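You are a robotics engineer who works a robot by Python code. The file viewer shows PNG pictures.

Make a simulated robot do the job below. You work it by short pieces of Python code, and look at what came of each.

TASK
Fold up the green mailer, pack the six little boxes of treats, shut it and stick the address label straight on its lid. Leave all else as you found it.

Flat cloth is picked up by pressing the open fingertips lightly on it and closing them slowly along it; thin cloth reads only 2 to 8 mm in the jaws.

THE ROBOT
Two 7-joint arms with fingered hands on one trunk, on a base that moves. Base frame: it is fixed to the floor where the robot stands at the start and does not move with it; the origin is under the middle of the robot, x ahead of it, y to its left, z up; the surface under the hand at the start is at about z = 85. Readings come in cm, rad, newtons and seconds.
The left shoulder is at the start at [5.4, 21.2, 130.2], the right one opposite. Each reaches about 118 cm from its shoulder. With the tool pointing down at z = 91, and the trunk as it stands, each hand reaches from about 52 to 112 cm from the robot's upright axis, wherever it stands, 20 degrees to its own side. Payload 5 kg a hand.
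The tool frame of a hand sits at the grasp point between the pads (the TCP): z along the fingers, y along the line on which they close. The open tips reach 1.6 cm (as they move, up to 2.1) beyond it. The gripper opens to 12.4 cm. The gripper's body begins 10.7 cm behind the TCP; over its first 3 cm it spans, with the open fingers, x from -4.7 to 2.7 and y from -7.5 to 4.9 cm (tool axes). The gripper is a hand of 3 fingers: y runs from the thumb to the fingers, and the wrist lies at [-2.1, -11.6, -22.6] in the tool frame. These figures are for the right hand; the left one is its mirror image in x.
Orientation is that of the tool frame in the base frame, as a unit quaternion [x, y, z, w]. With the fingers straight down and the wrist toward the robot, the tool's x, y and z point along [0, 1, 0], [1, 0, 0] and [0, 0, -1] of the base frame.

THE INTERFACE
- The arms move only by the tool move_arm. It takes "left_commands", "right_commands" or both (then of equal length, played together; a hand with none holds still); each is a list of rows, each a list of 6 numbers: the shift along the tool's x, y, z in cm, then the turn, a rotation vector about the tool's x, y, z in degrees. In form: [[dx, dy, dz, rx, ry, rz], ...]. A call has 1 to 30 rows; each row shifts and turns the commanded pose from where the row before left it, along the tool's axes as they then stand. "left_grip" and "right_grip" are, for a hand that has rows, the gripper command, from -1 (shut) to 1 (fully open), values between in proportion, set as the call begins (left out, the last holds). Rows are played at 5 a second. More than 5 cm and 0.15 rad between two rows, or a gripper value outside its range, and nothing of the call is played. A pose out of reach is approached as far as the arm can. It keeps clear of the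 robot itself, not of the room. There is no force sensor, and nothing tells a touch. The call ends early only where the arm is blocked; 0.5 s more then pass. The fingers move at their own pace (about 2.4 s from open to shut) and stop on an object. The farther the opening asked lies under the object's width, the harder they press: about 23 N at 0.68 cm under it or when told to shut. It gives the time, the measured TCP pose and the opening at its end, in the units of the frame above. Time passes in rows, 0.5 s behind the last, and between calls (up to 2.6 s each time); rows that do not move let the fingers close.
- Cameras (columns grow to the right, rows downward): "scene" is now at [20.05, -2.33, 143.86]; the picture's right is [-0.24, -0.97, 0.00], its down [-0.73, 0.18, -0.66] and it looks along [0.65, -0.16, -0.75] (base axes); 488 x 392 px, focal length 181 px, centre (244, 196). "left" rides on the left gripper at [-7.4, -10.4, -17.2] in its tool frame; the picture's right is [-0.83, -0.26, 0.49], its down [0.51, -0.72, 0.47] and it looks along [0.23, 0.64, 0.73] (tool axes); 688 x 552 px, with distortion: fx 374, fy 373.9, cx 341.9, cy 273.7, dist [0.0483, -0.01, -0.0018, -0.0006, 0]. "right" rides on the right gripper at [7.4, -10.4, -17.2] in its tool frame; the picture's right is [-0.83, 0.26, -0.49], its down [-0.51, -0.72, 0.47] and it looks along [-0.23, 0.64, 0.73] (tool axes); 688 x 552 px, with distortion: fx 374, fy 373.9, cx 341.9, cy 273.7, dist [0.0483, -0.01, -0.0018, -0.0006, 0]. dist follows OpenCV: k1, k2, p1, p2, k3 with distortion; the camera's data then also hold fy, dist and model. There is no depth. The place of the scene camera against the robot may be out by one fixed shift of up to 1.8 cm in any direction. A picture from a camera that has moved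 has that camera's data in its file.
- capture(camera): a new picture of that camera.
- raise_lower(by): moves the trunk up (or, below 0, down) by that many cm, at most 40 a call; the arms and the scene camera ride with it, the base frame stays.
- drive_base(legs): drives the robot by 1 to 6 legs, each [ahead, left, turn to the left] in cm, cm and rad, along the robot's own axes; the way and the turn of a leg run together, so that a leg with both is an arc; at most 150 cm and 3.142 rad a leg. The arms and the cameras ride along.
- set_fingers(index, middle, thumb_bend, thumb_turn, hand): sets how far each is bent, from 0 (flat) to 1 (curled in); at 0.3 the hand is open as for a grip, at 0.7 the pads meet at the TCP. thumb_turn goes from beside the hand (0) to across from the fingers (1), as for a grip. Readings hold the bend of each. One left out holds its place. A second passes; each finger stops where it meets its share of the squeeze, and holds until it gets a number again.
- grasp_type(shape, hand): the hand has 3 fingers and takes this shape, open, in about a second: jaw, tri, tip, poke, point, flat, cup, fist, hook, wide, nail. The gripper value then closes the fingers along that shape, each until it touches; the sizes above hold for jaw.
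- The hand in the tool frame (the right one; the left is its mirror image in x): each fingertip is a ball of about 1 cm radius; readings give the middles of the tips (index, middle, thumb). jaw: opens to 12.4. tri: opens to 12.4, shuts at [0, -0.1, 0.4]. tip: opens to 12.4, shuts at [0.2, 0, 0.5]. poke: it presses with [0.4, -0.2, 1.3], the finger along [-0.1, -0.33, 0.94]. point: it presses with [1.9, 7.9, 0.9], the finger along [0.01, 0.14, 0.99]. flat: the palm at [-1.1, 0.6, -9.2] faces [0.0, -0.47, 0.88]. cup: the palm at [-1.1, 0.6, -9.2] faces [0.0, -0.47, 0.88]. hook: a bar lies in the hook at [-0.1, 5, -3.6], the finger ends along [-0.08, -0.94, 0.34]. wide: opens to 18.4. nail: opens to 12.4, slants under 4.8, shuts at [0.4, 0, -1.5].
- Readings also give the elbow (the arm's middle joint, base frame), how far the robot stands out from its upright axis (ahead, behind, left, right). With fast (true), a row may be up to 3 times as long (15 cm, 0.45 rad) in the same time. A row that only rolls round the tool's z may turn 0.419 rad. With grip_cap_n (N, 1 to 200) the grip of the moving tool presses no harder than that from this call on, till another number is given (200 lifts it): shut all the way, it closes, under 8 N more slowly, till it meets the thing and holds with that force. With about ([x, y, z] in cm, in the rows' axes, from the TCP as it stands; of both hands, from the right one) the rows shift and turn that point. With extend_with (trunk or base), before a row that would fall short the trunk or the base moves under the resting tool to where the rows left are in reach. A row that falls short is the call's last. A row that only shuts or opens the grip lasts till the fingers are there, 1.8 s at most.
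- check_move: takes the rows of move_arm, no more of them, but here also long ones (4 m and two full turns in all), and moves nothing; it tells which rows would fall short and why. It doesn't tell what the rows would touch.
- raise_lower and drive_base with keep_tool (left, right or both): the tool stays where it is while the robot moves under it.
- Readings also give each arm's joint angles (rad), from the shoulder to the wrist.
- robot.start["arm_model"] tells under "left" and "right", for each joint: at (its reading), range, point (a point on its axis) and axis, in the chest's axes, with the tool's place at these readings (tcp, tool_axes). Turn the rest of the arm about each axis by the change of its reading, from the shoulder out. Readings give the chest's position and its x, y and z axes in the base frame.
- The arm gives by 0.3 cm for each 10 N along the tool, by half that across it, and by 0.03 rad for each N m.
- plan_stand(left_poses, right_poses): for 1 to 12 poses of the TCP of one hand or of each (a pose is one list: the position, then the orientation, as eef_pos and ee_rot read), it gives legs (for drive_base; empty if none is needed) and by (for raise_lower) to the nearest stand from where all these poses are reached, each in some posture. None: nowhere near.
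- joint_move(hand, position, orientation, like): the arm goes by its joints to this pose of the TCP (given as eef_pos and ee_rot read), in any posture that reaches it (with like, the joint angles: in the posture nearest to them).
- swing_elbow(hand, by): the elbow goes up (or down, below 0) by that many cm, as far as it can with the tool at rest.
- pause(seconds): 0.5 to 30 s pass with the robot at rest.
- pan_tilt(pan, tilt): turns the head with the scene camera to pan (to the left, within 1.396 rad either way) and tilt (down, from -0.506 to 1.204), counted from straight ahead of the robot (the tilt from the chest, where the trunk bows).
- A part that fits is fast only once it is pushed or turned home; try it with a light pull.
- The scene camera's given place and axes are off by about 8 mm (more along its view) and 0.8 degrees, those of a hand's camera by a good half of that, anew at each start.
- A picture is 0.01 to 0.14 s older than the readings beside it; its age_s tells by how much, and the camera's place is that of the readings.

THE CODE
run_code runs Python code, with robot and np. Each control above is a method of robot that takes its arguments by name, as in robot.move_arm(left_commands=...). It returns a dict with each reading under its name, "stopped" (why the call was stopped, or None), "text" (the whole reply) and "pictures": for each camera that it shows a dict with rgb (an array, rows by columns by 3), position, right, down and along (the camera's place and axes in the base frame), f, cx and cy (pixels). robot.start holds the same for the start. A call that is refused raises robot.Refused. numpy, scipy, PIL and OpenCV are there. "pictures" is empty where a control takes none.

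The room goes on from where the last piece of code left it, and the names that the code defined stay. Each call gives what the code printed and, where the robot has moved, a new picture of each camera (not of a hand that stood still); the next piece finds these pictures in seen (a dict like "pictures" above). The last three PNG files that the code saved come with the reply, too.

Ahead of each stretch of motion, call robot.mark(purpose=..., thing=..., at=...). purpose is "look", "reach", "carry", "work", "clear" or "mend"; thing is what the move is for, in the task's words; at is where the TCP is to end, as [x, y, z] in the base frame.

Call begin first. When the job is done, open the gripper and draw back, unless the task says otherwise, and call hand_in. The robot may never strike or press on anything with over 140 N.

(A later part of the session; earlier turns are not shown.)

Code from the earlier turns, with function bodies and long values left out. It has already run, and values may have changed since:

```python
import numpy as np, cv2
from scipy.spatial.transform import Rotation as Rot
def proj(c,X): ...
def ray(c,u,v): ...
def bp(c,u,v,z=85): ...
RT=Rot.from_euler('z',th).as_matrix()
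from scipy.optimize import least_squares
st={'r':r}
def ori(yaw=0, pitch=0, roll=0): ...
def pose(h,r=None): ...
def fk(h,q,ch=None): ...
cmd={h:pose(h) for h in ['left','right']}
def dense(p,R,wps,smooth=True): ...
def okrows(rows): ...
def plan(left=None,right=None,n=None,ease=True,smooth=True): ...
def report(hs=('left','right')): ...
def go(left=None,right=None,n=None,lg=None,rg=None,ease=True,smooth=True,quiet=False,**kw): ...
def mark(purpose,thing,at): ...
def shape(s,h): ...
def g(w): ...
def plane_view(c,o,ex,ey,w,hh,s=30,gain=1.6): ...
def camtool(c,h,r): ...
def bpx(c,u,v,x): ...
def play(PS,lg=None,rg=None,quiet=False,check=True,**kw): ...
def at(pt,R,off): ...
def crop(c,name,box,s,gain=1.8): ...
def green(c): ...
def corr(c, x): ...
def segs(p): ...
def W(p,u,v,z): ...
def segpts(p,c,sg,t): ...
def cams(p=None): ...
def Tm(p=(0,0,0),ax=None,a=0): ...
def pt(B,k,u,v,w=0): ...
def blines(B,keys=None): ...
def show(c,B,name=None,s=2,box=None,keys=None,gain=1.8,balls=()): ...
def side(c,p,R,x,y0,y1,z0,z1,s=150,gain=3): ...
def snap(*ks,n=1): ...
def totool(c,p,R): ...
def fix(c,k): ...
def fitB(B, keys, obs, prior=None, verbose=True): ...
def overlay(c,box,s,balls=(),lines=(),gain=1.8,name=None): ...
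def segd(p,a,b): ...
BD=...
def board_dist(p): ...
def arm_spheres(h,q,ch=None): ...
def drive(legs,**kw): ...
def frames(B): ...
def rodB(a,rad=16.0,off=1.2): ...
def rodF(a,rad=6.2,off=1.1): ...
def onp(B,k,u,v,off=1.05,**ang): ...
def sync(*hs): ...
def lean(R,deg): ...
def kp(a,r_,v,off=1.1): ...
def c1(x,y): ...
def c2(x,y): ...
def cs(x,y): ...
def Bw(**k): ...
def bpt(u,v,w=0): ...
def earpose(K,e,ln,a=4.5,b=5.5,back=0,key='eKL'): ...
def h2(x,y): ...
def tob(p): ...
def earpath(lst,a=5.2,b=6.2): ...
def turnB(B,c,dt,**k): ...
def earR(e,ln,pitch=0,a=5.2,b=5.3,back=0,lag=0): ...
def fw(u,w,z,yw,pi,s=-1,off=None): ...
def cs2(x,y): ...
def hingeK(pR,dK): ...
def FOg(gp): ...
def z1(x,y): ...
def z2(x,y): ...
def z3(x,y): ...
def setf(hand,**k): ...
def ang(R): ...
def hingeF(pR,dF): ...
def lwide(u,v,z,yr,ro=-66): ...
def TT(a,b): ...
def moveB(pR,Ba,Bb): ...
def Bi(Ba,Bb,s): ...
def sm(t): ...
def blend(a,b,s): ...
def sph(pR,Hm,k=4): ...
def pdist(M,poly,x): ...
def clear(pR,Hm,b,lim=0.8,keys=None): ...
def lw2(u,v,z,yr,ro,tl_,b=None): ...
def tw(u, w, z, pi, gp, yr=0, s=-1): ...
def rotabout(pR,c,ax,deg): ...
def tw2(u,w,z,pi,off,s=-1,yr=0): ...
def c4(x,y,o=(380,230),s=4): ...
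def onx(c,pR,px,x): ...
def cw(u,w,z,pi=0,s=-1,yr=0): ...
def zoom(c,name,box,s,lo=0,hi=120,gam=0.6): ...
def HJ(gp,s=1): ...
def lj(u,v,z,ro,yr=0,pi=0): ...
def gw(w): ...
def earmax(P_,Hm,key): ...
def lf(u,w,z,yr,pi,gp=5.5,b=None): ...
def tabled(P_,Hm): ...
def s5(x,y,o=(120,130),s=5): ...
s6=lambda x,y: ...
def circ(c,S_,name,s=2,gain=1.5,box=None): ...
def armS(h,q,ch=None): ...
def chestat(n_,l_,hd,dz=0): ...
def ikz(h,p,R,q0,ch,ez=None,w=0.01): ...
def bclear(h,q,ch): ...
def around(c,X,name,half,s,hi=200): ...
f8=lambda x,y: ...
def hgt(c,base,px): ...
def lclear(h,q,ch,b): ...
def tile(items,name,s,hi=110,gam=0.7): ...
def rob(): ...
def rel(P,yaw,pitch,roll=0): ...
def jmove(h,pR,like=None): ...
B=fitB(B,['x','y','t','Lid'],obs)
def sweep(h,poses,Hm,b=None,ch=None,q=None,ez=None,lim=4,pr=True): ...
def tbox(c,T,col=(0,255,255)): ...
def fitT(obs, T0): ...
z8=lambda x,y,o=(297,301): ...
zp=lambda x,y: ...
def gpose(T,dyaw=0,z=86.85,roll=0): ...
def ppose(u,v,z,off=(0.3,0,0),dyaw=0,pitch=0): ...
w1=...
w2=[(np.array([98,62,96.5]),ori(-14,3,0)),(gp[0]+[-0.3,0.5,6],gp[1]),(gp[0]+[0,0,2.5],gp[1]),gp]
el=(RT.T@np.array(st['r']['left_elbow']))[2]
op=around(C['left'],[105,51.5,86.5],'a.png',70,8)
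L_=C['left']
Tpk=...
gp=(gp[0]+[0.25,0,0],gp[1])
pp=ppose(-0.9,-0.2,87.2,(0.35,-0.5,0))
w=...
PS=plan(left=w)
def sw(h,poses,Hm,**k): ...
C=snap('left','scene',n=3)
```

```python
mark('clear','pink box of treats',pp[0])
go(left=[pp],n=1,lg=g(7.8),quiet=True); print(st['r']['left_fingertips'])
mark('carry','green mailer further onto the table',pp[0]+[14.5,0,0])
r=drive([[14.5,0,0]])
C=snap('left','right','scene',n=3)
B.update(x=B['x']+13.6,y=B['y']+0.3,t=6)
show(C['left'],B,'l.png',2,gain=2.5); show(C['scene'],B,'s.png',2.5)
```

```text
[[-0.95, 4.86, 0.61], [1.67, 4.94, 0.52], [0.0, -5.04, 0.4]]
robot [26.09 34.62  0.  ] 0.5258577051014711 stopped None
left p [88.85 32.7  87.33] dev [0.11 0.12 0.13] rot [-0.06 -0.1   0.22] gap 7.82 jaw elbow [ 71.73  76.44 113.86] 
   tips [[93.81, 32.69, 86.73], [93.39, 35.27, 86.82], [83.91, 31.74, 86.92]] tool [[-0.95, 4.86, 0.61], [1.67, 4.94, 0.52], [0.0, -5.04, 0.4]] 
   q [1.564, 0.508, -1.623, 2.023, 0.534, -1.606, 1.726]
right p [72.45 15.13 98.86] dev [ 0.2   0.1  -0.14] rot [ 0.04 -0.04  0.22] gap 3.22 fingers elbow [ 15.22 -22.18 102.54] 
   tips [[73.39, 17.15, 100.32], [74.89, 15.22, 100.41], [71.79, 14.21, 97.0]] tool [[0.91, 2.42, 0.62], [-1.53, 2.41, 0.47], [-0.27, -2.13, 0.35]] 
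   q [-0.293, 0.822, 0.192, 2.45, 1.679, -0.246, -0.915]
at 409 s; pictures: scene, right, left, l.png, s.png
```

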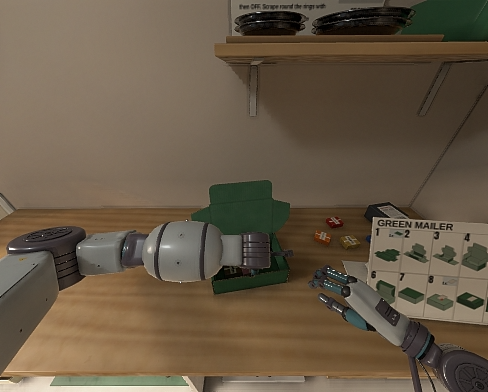

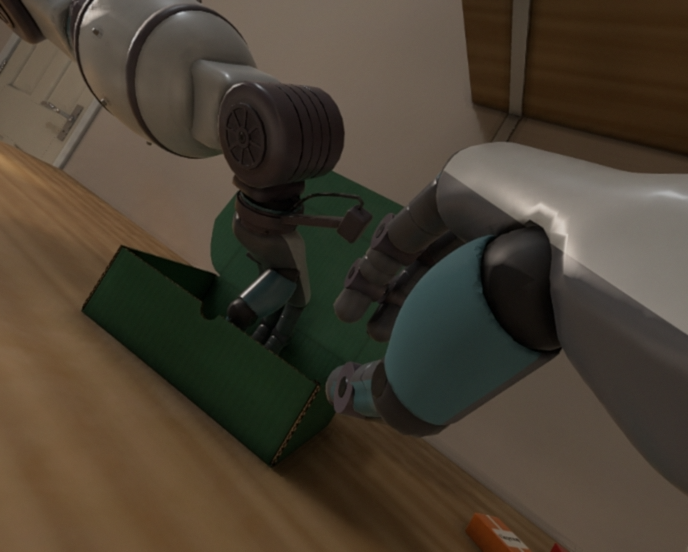

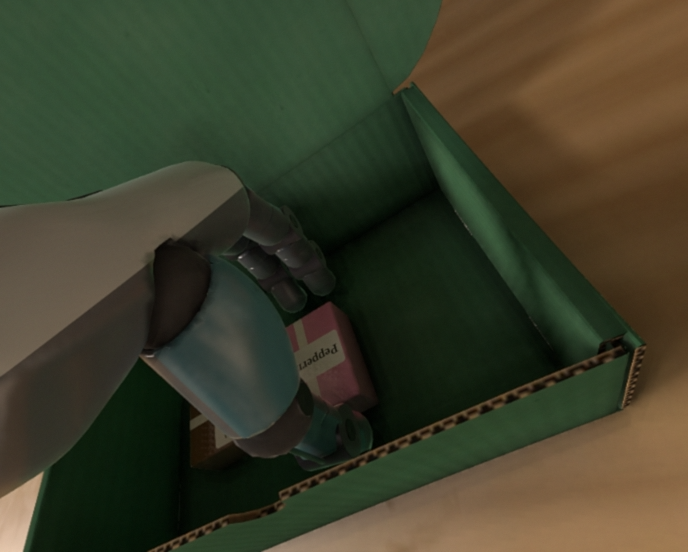

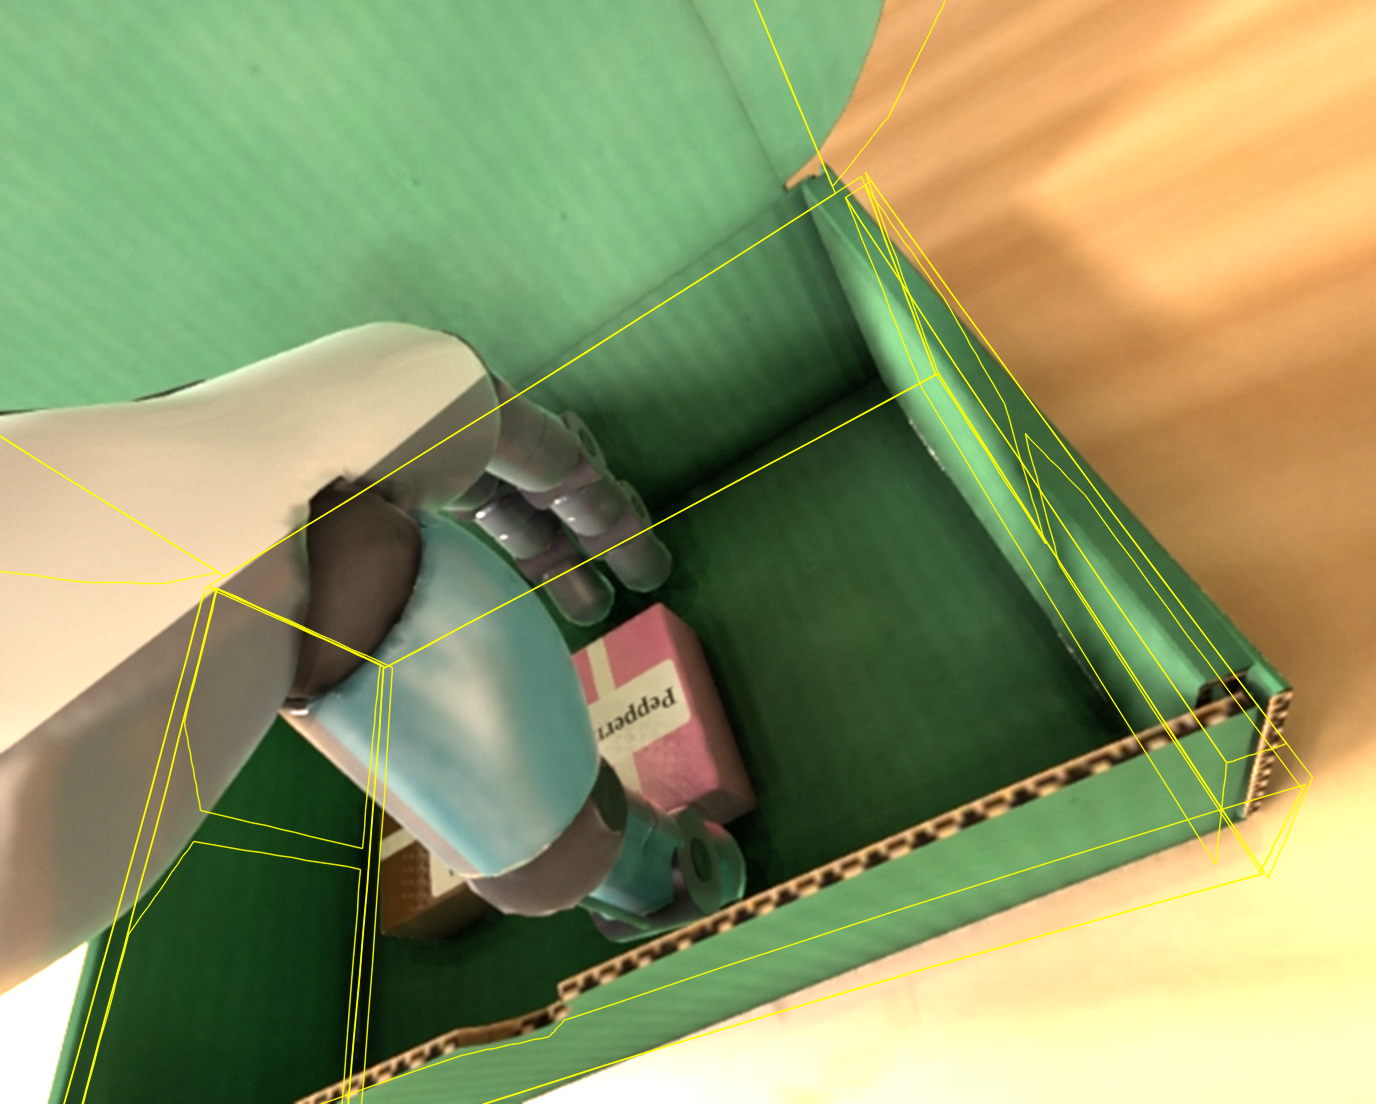

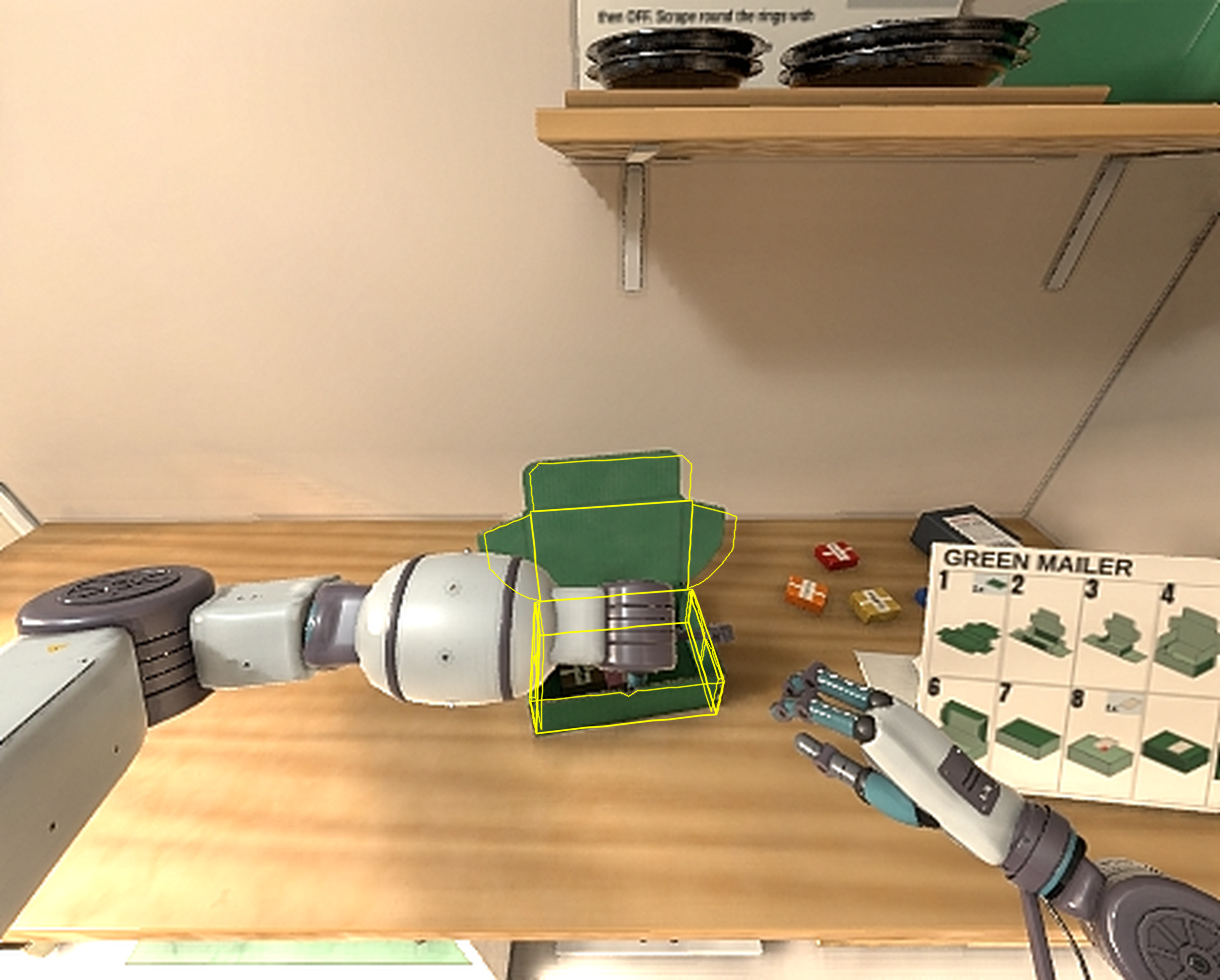

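```python
L_,R_=C['left'],C['right']
pts=[(L_,-1,-1,1,h2(1292,692)),(L_,-1,-1,0,h2(1247,818)),(L_,1,-1,1,h2(826,163)),(R_,-1,1,0,(81.5,310)),(R_,-1,-1,0,(272,465)),(R_,-1,1,1,(121.5,245.5)),(R_,-1,-1,1,(322,383))]
def f(x):
    Rz=Rot.from_euler('z',x[2],degrees=True).as_matrix()
    return np.ravel([proj(c,np.array([x[0],x[1],85.05])+Rz@np.array([i*x[3],j*(x[4]+k*x[6]),k*x[5]]))-np.array(uv) for c,i,j,k,uv in pts])
s=least_squares(f,[88.7,34,10,8.3,12.8,8.1,0]); print(s.x.round(2),s.fun.round(1))
Sc=snap('scene',n=12)['scene']
zoom(Sc,'a.png',(305,195,415,260),12,hi=200,gam=0.8)
for px in [(1027,512),(1027,520)]: print(bp(Sc,px[0]/2.5,px[1]/2.5,85))
r_=ray(Sc,1219/2.5,212/2.5); print(Sc['position']+r_*(128-Sc['position'][0])/r_[0])
```

```text
[88.76 33.86  9.53  8.39 12.74  8.06  0.11] [-1.1 -2.2  0.8  1.7  0.7 -0.6 -1.4  2.  -3.2  3.2  0.1 -0.5 -2.3  1.9]
[128.14 -58.86  85.  ]
[125.25 -56.67  85.  ]
[128.   -58.46 142.62]
at 409 s; pictures: a.png
```

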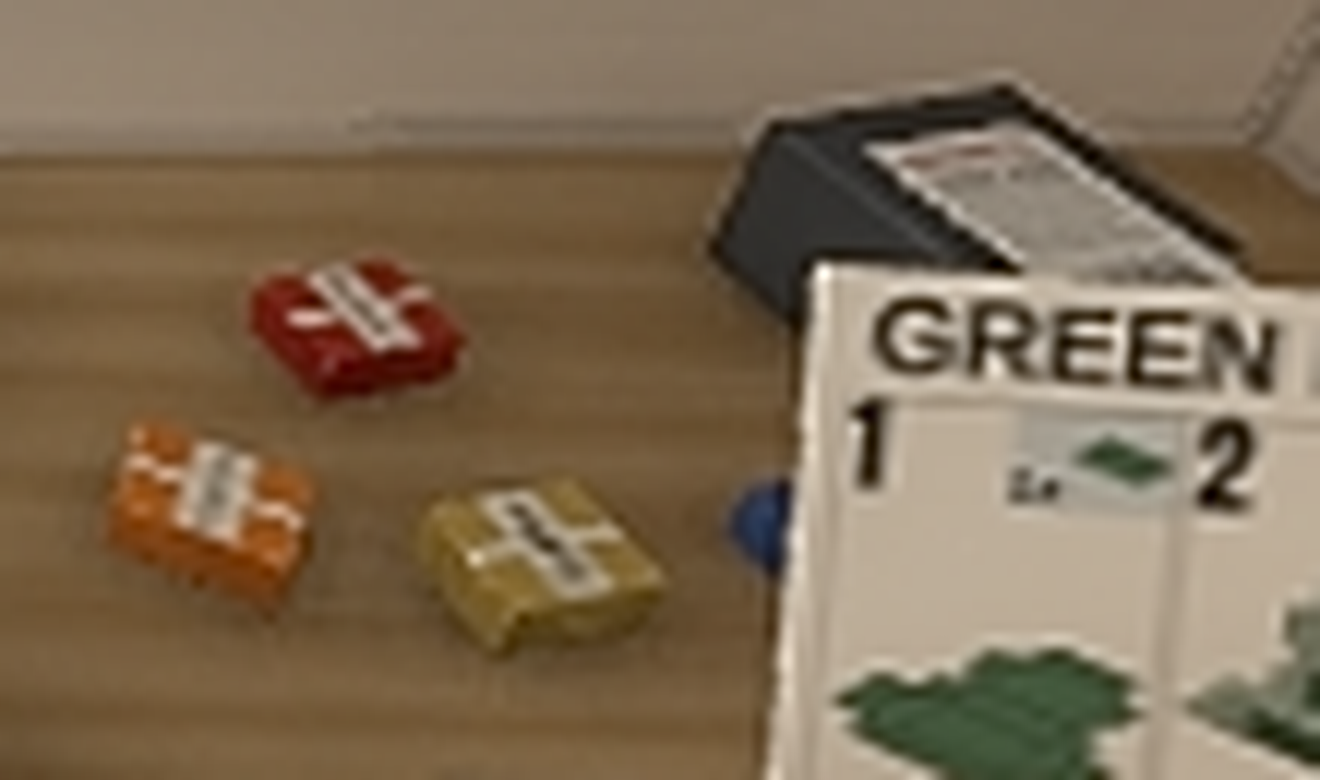

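```python
B.update(x=88.76,y=33.86,t=9.5)
zs=lambda x,y: s5(x,y,(305,195),12)
Tor=fitT([(Sc,1,1,1,*zs(138,422)),(Sc,1,-1,1,*zs(315,470)),(Sc,-1,-1,1,*zs(295,560)),(Sc,-1,1,1,*zs(108,505)),(Sc,-1,-1,0,*zs(272,610))],(103.5,-0.7,-30,4.88,6.15,2.3))
Trd=fitT([(Sc,1,1,1,*zs(250,290)),(Sc,1,-1,1,*zs(385,255)),(Sc,-1,-1,1,*zs(468,335)),(Sc,-1,1,0,*zs(320,400))],(112.5,-9,15,4.88,6.15,2.3))
Tye=fitT([(Sc,1,1,1,*zs(425,502)),(Sc,1,-1,1,*zs(575,475)),(Sc,-1,-1,1,*zs(668,575)),(Sc,-1,1,1,*zs(520,612)),(Sc,-1,1,0,*zs(500,655))],(100.5,-11,12,4.88,6.15,2.3))
qh=[1.8,0.6,-1.7,1.2,1.3,-0.7,0.3]
for stand in [(26,34.6,0),(26,20,-10),(26,6,-20)]:
    ch=chestat(*stand,dz=0); print(stand)
    for nm,T,dy in (('or',Tor,0),('or',Tor,-90),('rd',Trd,0),('rd',Trd,-90),('ye',Tye,-90)):
        o=[]
        for ez in (115,125,135):
            q,e=ikz('left',*gpose(T,dy),qh,ch,ez); o.append('ez%.0f e%.1f bd%.1f lid%.1f q5%.1f'%(fk('left',q,ch)[2][3][2],e,bclear('left',q,ch),lclear('left',q,ch,B),q[5]))
        print('  ',nm,round(T[2]+dy),' | '.join(o))
```

```text
T [103.07   0.4  -28.16   4.93   6.22   2.38] res [-0.1 -0.4 -0.4  0.3 -0.2  0.3  0.3 -0.2  0.3 -0.1]
T [113.05  -9.17  16.63   4.88   6.39   2.15] res [ 0.3 -0.3 -0.1  0.1 -0.  -0.2 -0.1  0.4]
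T [100.56 -10.71  13.31   4.97   6.17   2.34] res [ 0.1  0.2 -0.3  0.   0.3  0.1 -0.  -0.3 -0.1 -0.1]
(26, 34.6, 0)
   or -28 ez115 e0.0 bd2.9 lid6.3 q5-1.0 | ez125 e0.0 bd2.9 lid6.7 q5-0.8 | ez135 e0.0 bd2.9 lid8.1 q5-0.5
   or -118 ez118 e1.2 bd14.2 lid-0.8 q5-1.3 | ez120 e1.2 bd14.1 lid-0.5 q5-1.2 | ez122 e1.3 bd14.0 lid-0.2 q5-1.1
   rd 17 ez116 e7.3 bd3.4 lid8.0 q5-1.1 | ez117 e7.3 bd3.5 lid8.0 q5-1.1 | ez117 e7.3 bd3.5 lid8.0 q5-1.1
   rd -73 ez118 e5.1 bd10.6 lid0.8 q5-0.6 | ez118 e5.1 bd10.6 lid0.9 q5-0.6 | ez119 e5.1 bd10.5 lid1.0 q5-0.6
   ye -77 ez116 e0.3 bd2.8 lid5.9 q5-0.8 | ez120 e0.5 bd2.8 lid6.1 q5-0.7 | ez122 e0.7 bd2.7 lid6.4 q5-0.6
(26, 20, -10)
   or -28 ez115 e0.0 bd2.9 lid5.4 q5-1.1 | ez125 e0.0 bd2.9 lid5.2 q5-0.9 | ez135 e0.0 bd2.9 lid6.3 q5-0.7
   or -118 ez115 e0.0 bd15.0 lid-3.8 q5-1.2 | ez125 e0.0 bd15.0 lid-3.5 q5-1.0 | ez131 e0.1 bd14.9 lid-1.7 q5-0.9
   rd 17 ez115 e0.0 bd-0.2 lid9.6 q5-1.4 | ez125 e0.0 bd0.8 lid11.8 q5-1.2 | ez132 e0.0 bd1.0 lid15.0 q5-0.9
   rd -73 ez115 e0.0 bd12.5 lid-0.7 q5-0.9 | ez125 e0.0 bd13.0 lid2.5 q5-0.6 | ez129 e0.1 bd12.4 lid4.4 q5-0.5
   ye -77 ez115 e0.0 bd3.0 lid3.3 q5-0.8 | ez125 e0.0 bd3.0 lid4.9 q5-0.6 | ez135 e0.0 bd3.0 lid7.6 q5-0.3
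(26, 6, -20)
   or -28 ez115 e0.0 bd2.9 lid6.1 q5-1.0 | ez125 e0.0 bd2.9 lid5.8 q5-0.9 | ez135 e0.0 bd2.9 lid6.3 q5-0.7
   or -118 ez115 e0.0 bd15.0 lid-3.7 q5-1.2 | ez125 e0.0 bd15.0 lid-3.6 q5-1.0 | ez135 e0.0 bd15.0 lid-0.7 q5-0.8
   rd 17 ez115 e0.0 bd1.5 lid7.3 q5-1.5 | ez125 e0.0 bd2.4 lid9.7 q5-1.3 | ez135 e0.0 bd3.2 lid13.7 q5-1.0
   rd -73 ez115 e0.0 bd13.5 lid-1.3 q5-0.9 | ez125 e0.0 bd13.5 lid1.4 q5-0.6 | ez135 e0.0 bd13.5 lid5.4 q5-0.4
   ye -77 ez115 e0.0 bd3.0 lid3.2 q5-0.8 | ez125 e0.0 bd3.0 lid4.7 q5-0.6 | ez135 e0.0 bd3.0 lid7.0 q5-0.3
at 409 s; pictures: none, as the robot has not moved
```

```python
pl,Rl=pose('left'); print(tob(pl))
u_=np.array([np.cos(np.radians(B['t'])),np.sin(np.radians(B['t'])),0])
pl,Rl=cmd['left']
wo=[(pl-0.6*u_+[0,0,1.5],Rl),(pl-0.7*u_+[0,0,6],ori(10,3,0)),(pl-1.5*u_+[0,-1,10.5],ori(8,7,0)),(np.array([85.5,22,99.5]),ori(-6,6,0))]
sw('left',plan(left=wo)['left'],HJ(7.8,-1),lim=3)
ST=(26,6,-20); ch=chestat(*ST)
go_=gpose(Tor,0,86.75,-8)
cm=cmd['left']; cmd['left']=wo[-1]
w=[(np.array([91,9,98.0]),ori(-20,3,-4)),(go_[0]+[-1.5,0.7,6],go_[1]),(go_[0]+[0,0,2.5],go_[1]),go_]
PS=plan(left=w)['left']; cmd['left']=cm
print('orange'); q=sw('left',[wo[-1]]+PS,HJ(8,-1),ch=ch,q=[1.8,1.2,-1.9,2,0.6,-1.2,1.2],ez=126,lim=4)
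print('place'); q=sw('left',[ppose(-0.5,v,z) for v,z in ((-6,98),(-6,98),(-6,87),(-6,87),(0,89.5),(0,89.5),(6,89.5),(6,89.5),(6,98))],HJ(6.2,-1),ch=ch,q=q,ez=126,lim=4); print(q)
o,hd=rob(); d=Rot.from_euler('z',-hd,degrees=True).apply([ST[0]-o[0],ST[1]-o[1],0]); print(d,np.radians(ST[2]-hd))
```

```text
[-0.1  -1.16  2.13]
0 [88.1 32.5 90.4] [10.5  1.1 -0. ] e0.0 el [ 72.  76. 115.] q5 -1.65 arm 5.6 Lid 15 bd 24.6 hand ('F:t1.00', 0.49)
2 [86.9 30.4 98.3] [5.3 6.8 0. ] e0.0 el [ 74.  76. 119.] q5 -1.73 arm 9.5 Lid 15 bd 25.8 hand None
4 [85.5 22.  99.5] [-6.  6.  0.] e0.0 el [ 76.  70. 120.] q5 -1.65 arm 12.1 Lid 15 bd 22.3 hand None
orange
0 [85.5 22.  99.5] [-6.  6.  0.] e1.8 el [ 59.  67. 127.] q5 -1.23 arm 10.1 Lid 15 bd 21.8 hand None
2 [87.5 15.5 99.1] [-12.3   4.5  -1.7] e0.0 el [ 65.  64. 126.] q5 -1.23 arm 10.8 fR 15 bd 15.9 hand None
4 [91.5  8.4 97.8] [-20.5   2.8  -4.2] e0.0 el [ 71.  59. 126.] q5 -1.10 arm 8.4 fR 15 bd 9.9 hand None
6 [98.7  2.5 94.9] [-25.8   0.8  -6.8] e0.0 el [ 76.  53. 126.] q5 -0.92 arm 8.3 fR 14 bd 3.8 hand None
8 [102.9   0.1  89.6] [-28.2  -0.   -8. ] e0.0 el [ 79.  49. 126.] q5 -0.75 arm 4.9 T 3 bd 3.4 hand ('table:m0.00', 2.85)
9 [102.9   0.1  86.8] [-28.2  -0.   -8. ] e0.0 el [ 80.  48. 126.] q5 -0.70 arm 4.5 T 3 bd 4.4 hand ('table:m0.00', 0.06)
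place
0 [89.3 27.6 98. ] [ 9.5 -0.   0. ] e0.0 el [ 59.  67. 126.] q5 -1.36 arm 6.3 Lid 15 bd 21.4 hand ('Lid:i2.00', 2.73)
2 [89.3 27.6 87. ] [ 9.5 -0.   0. ] e0.0 el [ 62.  66. 126.] q5 -1.21 arm 4.4 Lid 15 bd 19.3 hand ('table:i0.00', 0.45)
4 [88.3 33.5 89.5] [ 9.5 -0.   0. ] e0.0 el [ 55.  69. 127.] q5 -1.13 arm 4.9 Lid 15 bd 25.6 hand ('F:t1.25', 1.22)
6 [87.3 39.4 89.5] [ 9.5 -0.   0. ] e0.0 el [ 48.  71. 126.] q5 -1.05 arm 4.9 Lid 15 bd 31.6 hand ('F:t1.50', 1.15)
8 [87.3 39.4 98. ] [ 9.5 -0.   0. ] e0.0 el [ 45.  71. 126.] q5 -1.18 arm 6.3 Lid 15 bd 33.0 hand ('Lid:i2.00', 2.73)
[ 2.2   1.86 -2.06  2.37  0.75 -1.18  1.21]
[ -0.36 -28.62   0.  ] -0.358243798749868
at 409 s; pictures: none, as the robot has not moved
```

```python
wo=[(pl-0.25*u_+[0,0,1.5],Rl),(pl-0.3*u_+[0,0,6],ori(10,2,0)),(pl-1.2*u_+[0,-1,10.7],ori(8,6,0)),(np.array([87,22,99.5]),ori(-5,6,0)),(np.array([89.5,13,99]),ori(-16,4,-3))]
mark('reach','orange box of treats',go_[0])
go(left=wo)
st['r']=robot.swing_elbow(hand='right',by=-13); report(['right']); print(st['r']['stands out'])
```

```text
rows 9
left p [89.57 13.05 99.19] dev [0.07 0.05 0.19] rot [-0.19 -0.27  0.27] gap 7.82 jaw elbow [ 77.34  64.23 119.23] 
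   tips [[94.01, 10.8, 99.0], [94.72, 13.13, 99.01], [84.75, 14.37, 98.41]] tool [[-0.95, 4.86, 0.61], [1.48, 4.92, 0.47], [0.0, -5.04, 0.4]] 
   q [1.707, 0.237, -1.541, 1.899, 0.649, -1.433, 1.421]
right p [72.32 15.11 99.02] dev [0.07 0.08 0.02] rot [ 0.17 -0.35  0.28] gap 3.22 fingers elbow [13.04 -5.36 89.98] 
   tips [[73.25, 17.12, 100.49], [74.75, 15.2, 100.58], [71.67, 14.19, 97.16]] tool [[0.91, 2.42, 0.62], [-1.53, 2.41, 0.47], [-0.27, -2.13, 0.35]] 
   q [-0.152, 0.377, 0.328, 2.449, 1.524, -0.735, -0.888]
[72.2, 26.0, 35.4, 49.7]
at 413 s; pictures: scene, left
```

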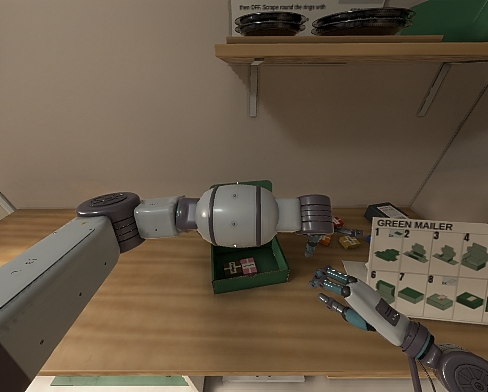

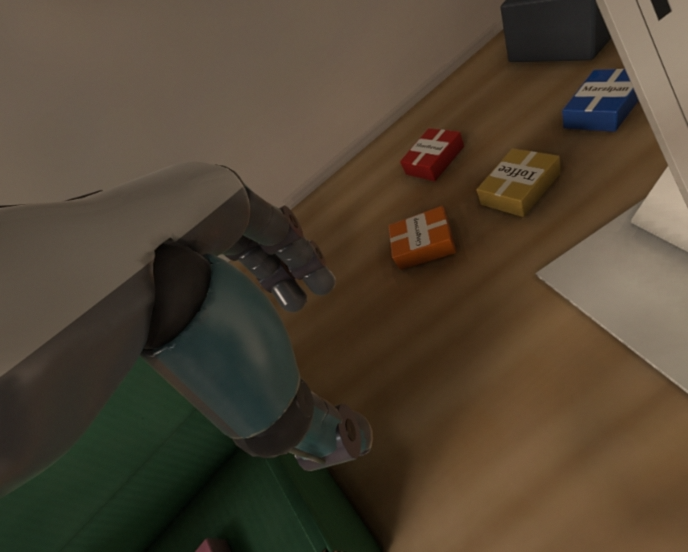

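```python
CT=snap('left',n=8)['left']
zoom(CT,'a.png',(380,115,570,275),7,hi=190,gam=0.7); zoom(CT,'b.png',(490,0,660,145),8,hi=170,gam=0.7)
mark('reach','orange box of treats',go_[0])
r=drive([[-0.3,-28.6,-0.358]],keep_tool='left'); print(r['stands out'])
```

```text
robot [21.31  6.44  0.  ] -19.18389044739885 stopped None
left p [89.77 13.49 99.22] dev [0.27 0.49 0.22] rot [-0.28 -0.34  0.78] gap 7.82 jaw elbow [ 63.68  61.85 125.5 ] 
   tips [[94.24, 11.27, 99.04], [94.93, 13.61, 99.05], [84.94, 14.76, 98.44]] tool [[-0.95, 4.86, 0.61], [1.48, 4.92, 0.47], [0.0, -5.04, 0.4]] 
   q [1.634, 1.292, -1.477, 2.264, 0.719, -1.121, 1.262]
right p [ 57.92 -27.54  99.07] dev [-0.27  0.04  0.07] rot [-0.03 -0.22 -0.31] gap 3.22 fingers elbow [ -4.96 -26.59  90.28] 
   tips [[59.49, -25.97, 100.53], [60.24, -28.3, 100.62], [56.99, -28.18, 97.21]] tool [[0.91, 2.42, 0.62], [-1.53, 2.41, 0.47], [-0.27, -2.13, 0.35]] 
   q [-0.154, 0.38, 0.326, 2.449, 1.522, -0.735, -0.887]
[70.7, 26.0, 74.3, 49.8]
at 419 s; pictures: scene, right, left, a.png, b.png
```

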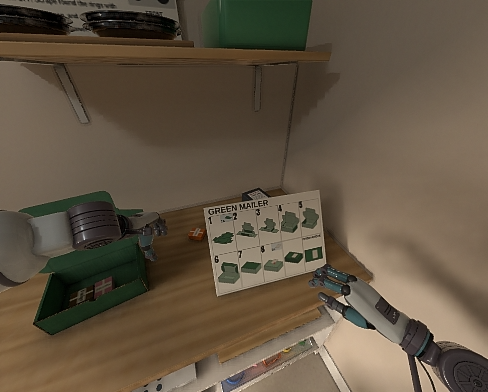

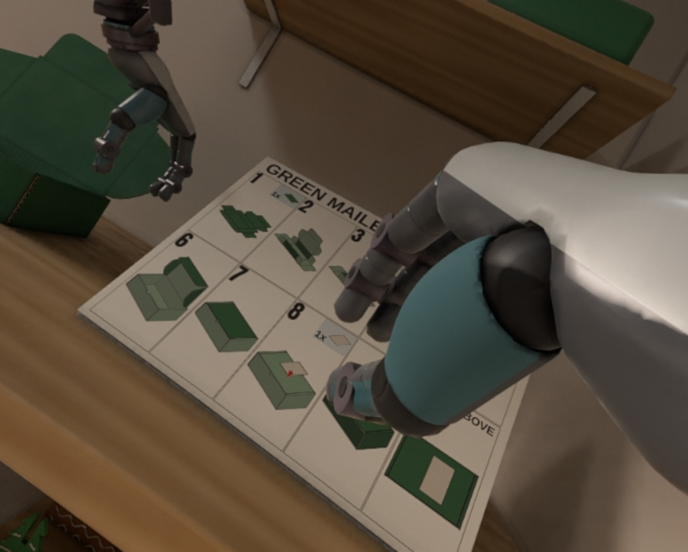

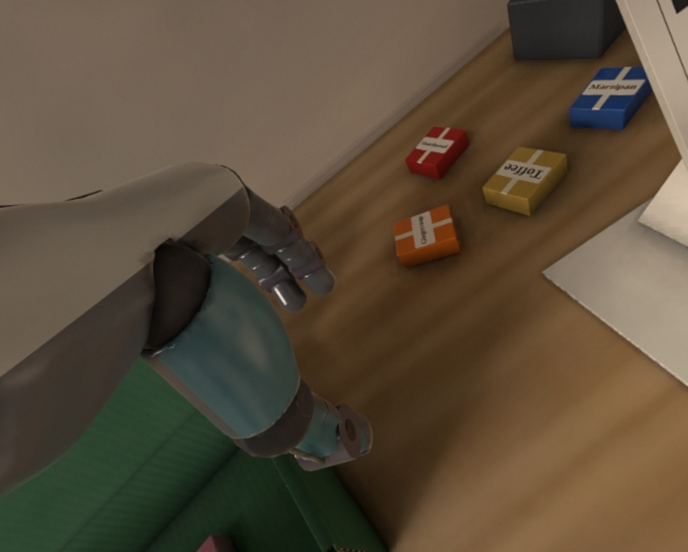

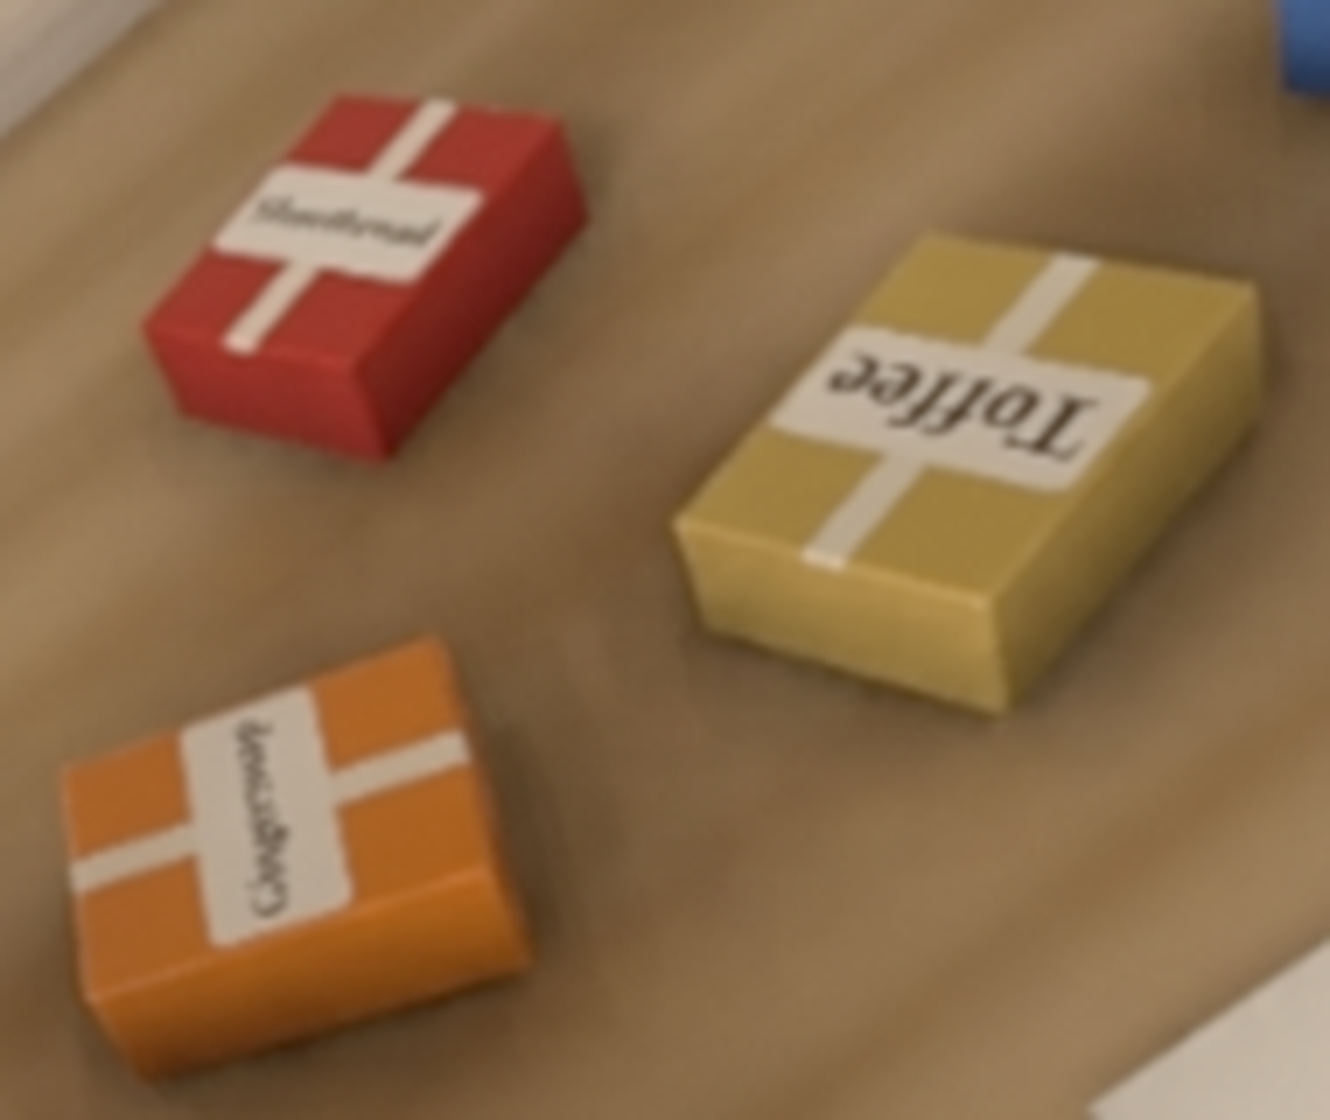

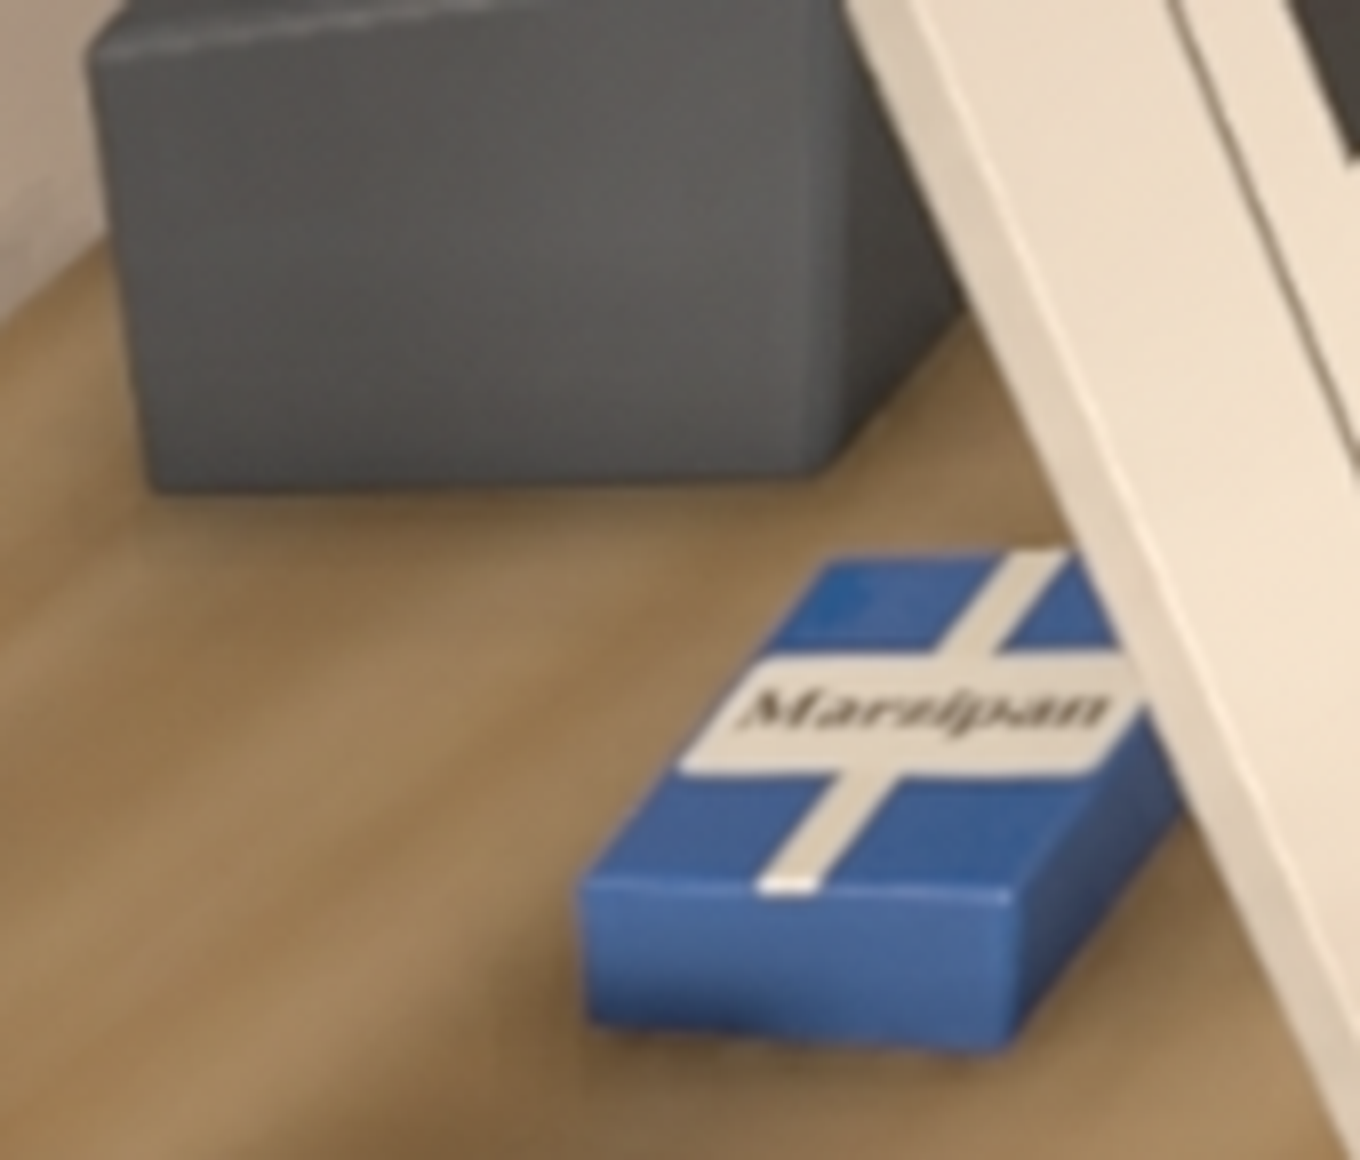

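```python
za=lambda x,y: s5(x,y,(380,115),7); zb=lambda x,y: s5(x,y,(490,0),8)
Tor=fitT([(CT,1,1,1,*za(60,770)),(CT,1,-1,1,*za(436,630)),(CT,-1,-1,1,*za(488,868)),(CT,-1,1,1,*za(90,1002)),(CT,-1,-1,0,*za(532,965)),(CT,-1,1,0,*za(146,1082))],(103.5,-0.7,-30,4.88,6.15,2.3))
Trd=fitT([(CT,1,1,1,*za(142,326)),(CT,1,-1,1,*za(338,92)),(CT,-1,-1,1,*za(564,118)),(CT,-1,1,1,*za(355,368)),(CT,-1,1,0,*za(388,464)),(CT,-1,-1,0,*za(590,218)),(CT,1,1,0,*za(182,415))],(112.5,-9,15,4.88,6.15,2.3))
Tye=fitT([(CT,1,1,1,*za(672,520)),(CT,1,-1,1,*za(926,230)),(CT,-1,-1,1,*za(1256,284)),(CT,-1,1,1,*za(992,602)),(CT,-1,1,0,*za(1005,716)),(CT,1,1,0,*za(704,632))],(100.5,-11,12,4.88,6.15,2.3))
Tbl=fitT([(CT,1,1,1,*zb(578,880)),(CT,1,-1,1,*zb(828,556)),(CT,-1,1,1,*zb(1015,895)),(CT,-1,1,0,*zb(1015,1052)),(CT,1,1,0,*zb(586,1024))],(101.3,-24,0,4.88,6.15,2.3))
print('block',bp(CT,*zb(152,492),85.05),bp(CT,*zb(820,474),85.05),bp(CT,*zb(965,315),85.05))
sync('left'); cmd['left']=(cmd['left'][0]-[0,0,0.2],cmd['left'][1])
go_=gpose(Tor,0,86.85,-6)
w=[(np.array([95,6,97.5]),ori(-23,2,-5)),(go_[0]+[-0.8,0.4,6],go_[1]),(go_[0]+[0,0,2.5],go_[1]),go_]
q=sw('left',plan(left=w)['left'],HJ(8,-1),lim=4)
Cs=snap('scene','right',n=3)
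ln=[[BD['BL'],BD['TL'],BD['TL']+BD['BR']-BD['BL'],BD['BR'],BD['BL']]]
overlay(Cs['scene'],(0,150,380,392),4,(),ln+blines(B,None),1.6,'s.png'); overlay(Cs['right'],(0,0,688,552),2,(),ln,1.8,'r.png')
```

```text
T [102.95   0.24 -30.06   5.     6.1    2.31] res [ 0.4 -0.3 -0.5  0.4  0.5 -0.  -0.1 -0.3  0.  -0.2 -0.4  0.4]
T [112.89  -9.3   14.33   4.95   6.12   2.22] res [-0.2 -0.   0.2  0.3 -0.2 -0.1 -0.3  0.   0.3 -0.2  0.3  0.  -0.   0. ]
T [100.28 -10.62  11.88   4.98   6.17   2.37] res [ 0.2  0.1 -0.3  0.1  0.1 -0.2 -0.7  0.1  0.5  0.2  0.2 -0.4]
T [101.33 -23.06  14.84   5.01   6.2    2.29] res [-0.1  0.1  0.2  0.1  0.6 -0.2 -0.7 -0.1 -0.1  0.1]
block [118.83 -27.44  85.05] [108.31 -29.69  85.05] [108.91 -33.1   85.05]
0 [91.2 11.  98.8] [-17.5   3.7  -3.7] e0.0 el [ 66.  60. 125.] q5 -1.11 arm 7.9 fR 15 bd 12.2 hand None
2 [95.9  5.1 97.1] [-23.9   1.7  -5.1] e0.0 el [ 70.  55. 123.] q5 -1.02 arm 7.8 fR 15 bd 7.4 hand None
4 [101.9   0.4  93.1] [-29.9   0.1  -6. ] e0.0 el [ 74.  49. 122.] q5 -0.90 arm 7.2 T 3 bd 2.2 hand None
6 [102.8  -0.   86.9] [-30.1  -0.   -6. ] e0.0 el [ 74.  48. 119.] q5 -0.81 arm 5.6 fR 0 bd 4.0 hand ('table:m0.00', 0.2)
at 419 s; pictures: s.png, r.png
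```

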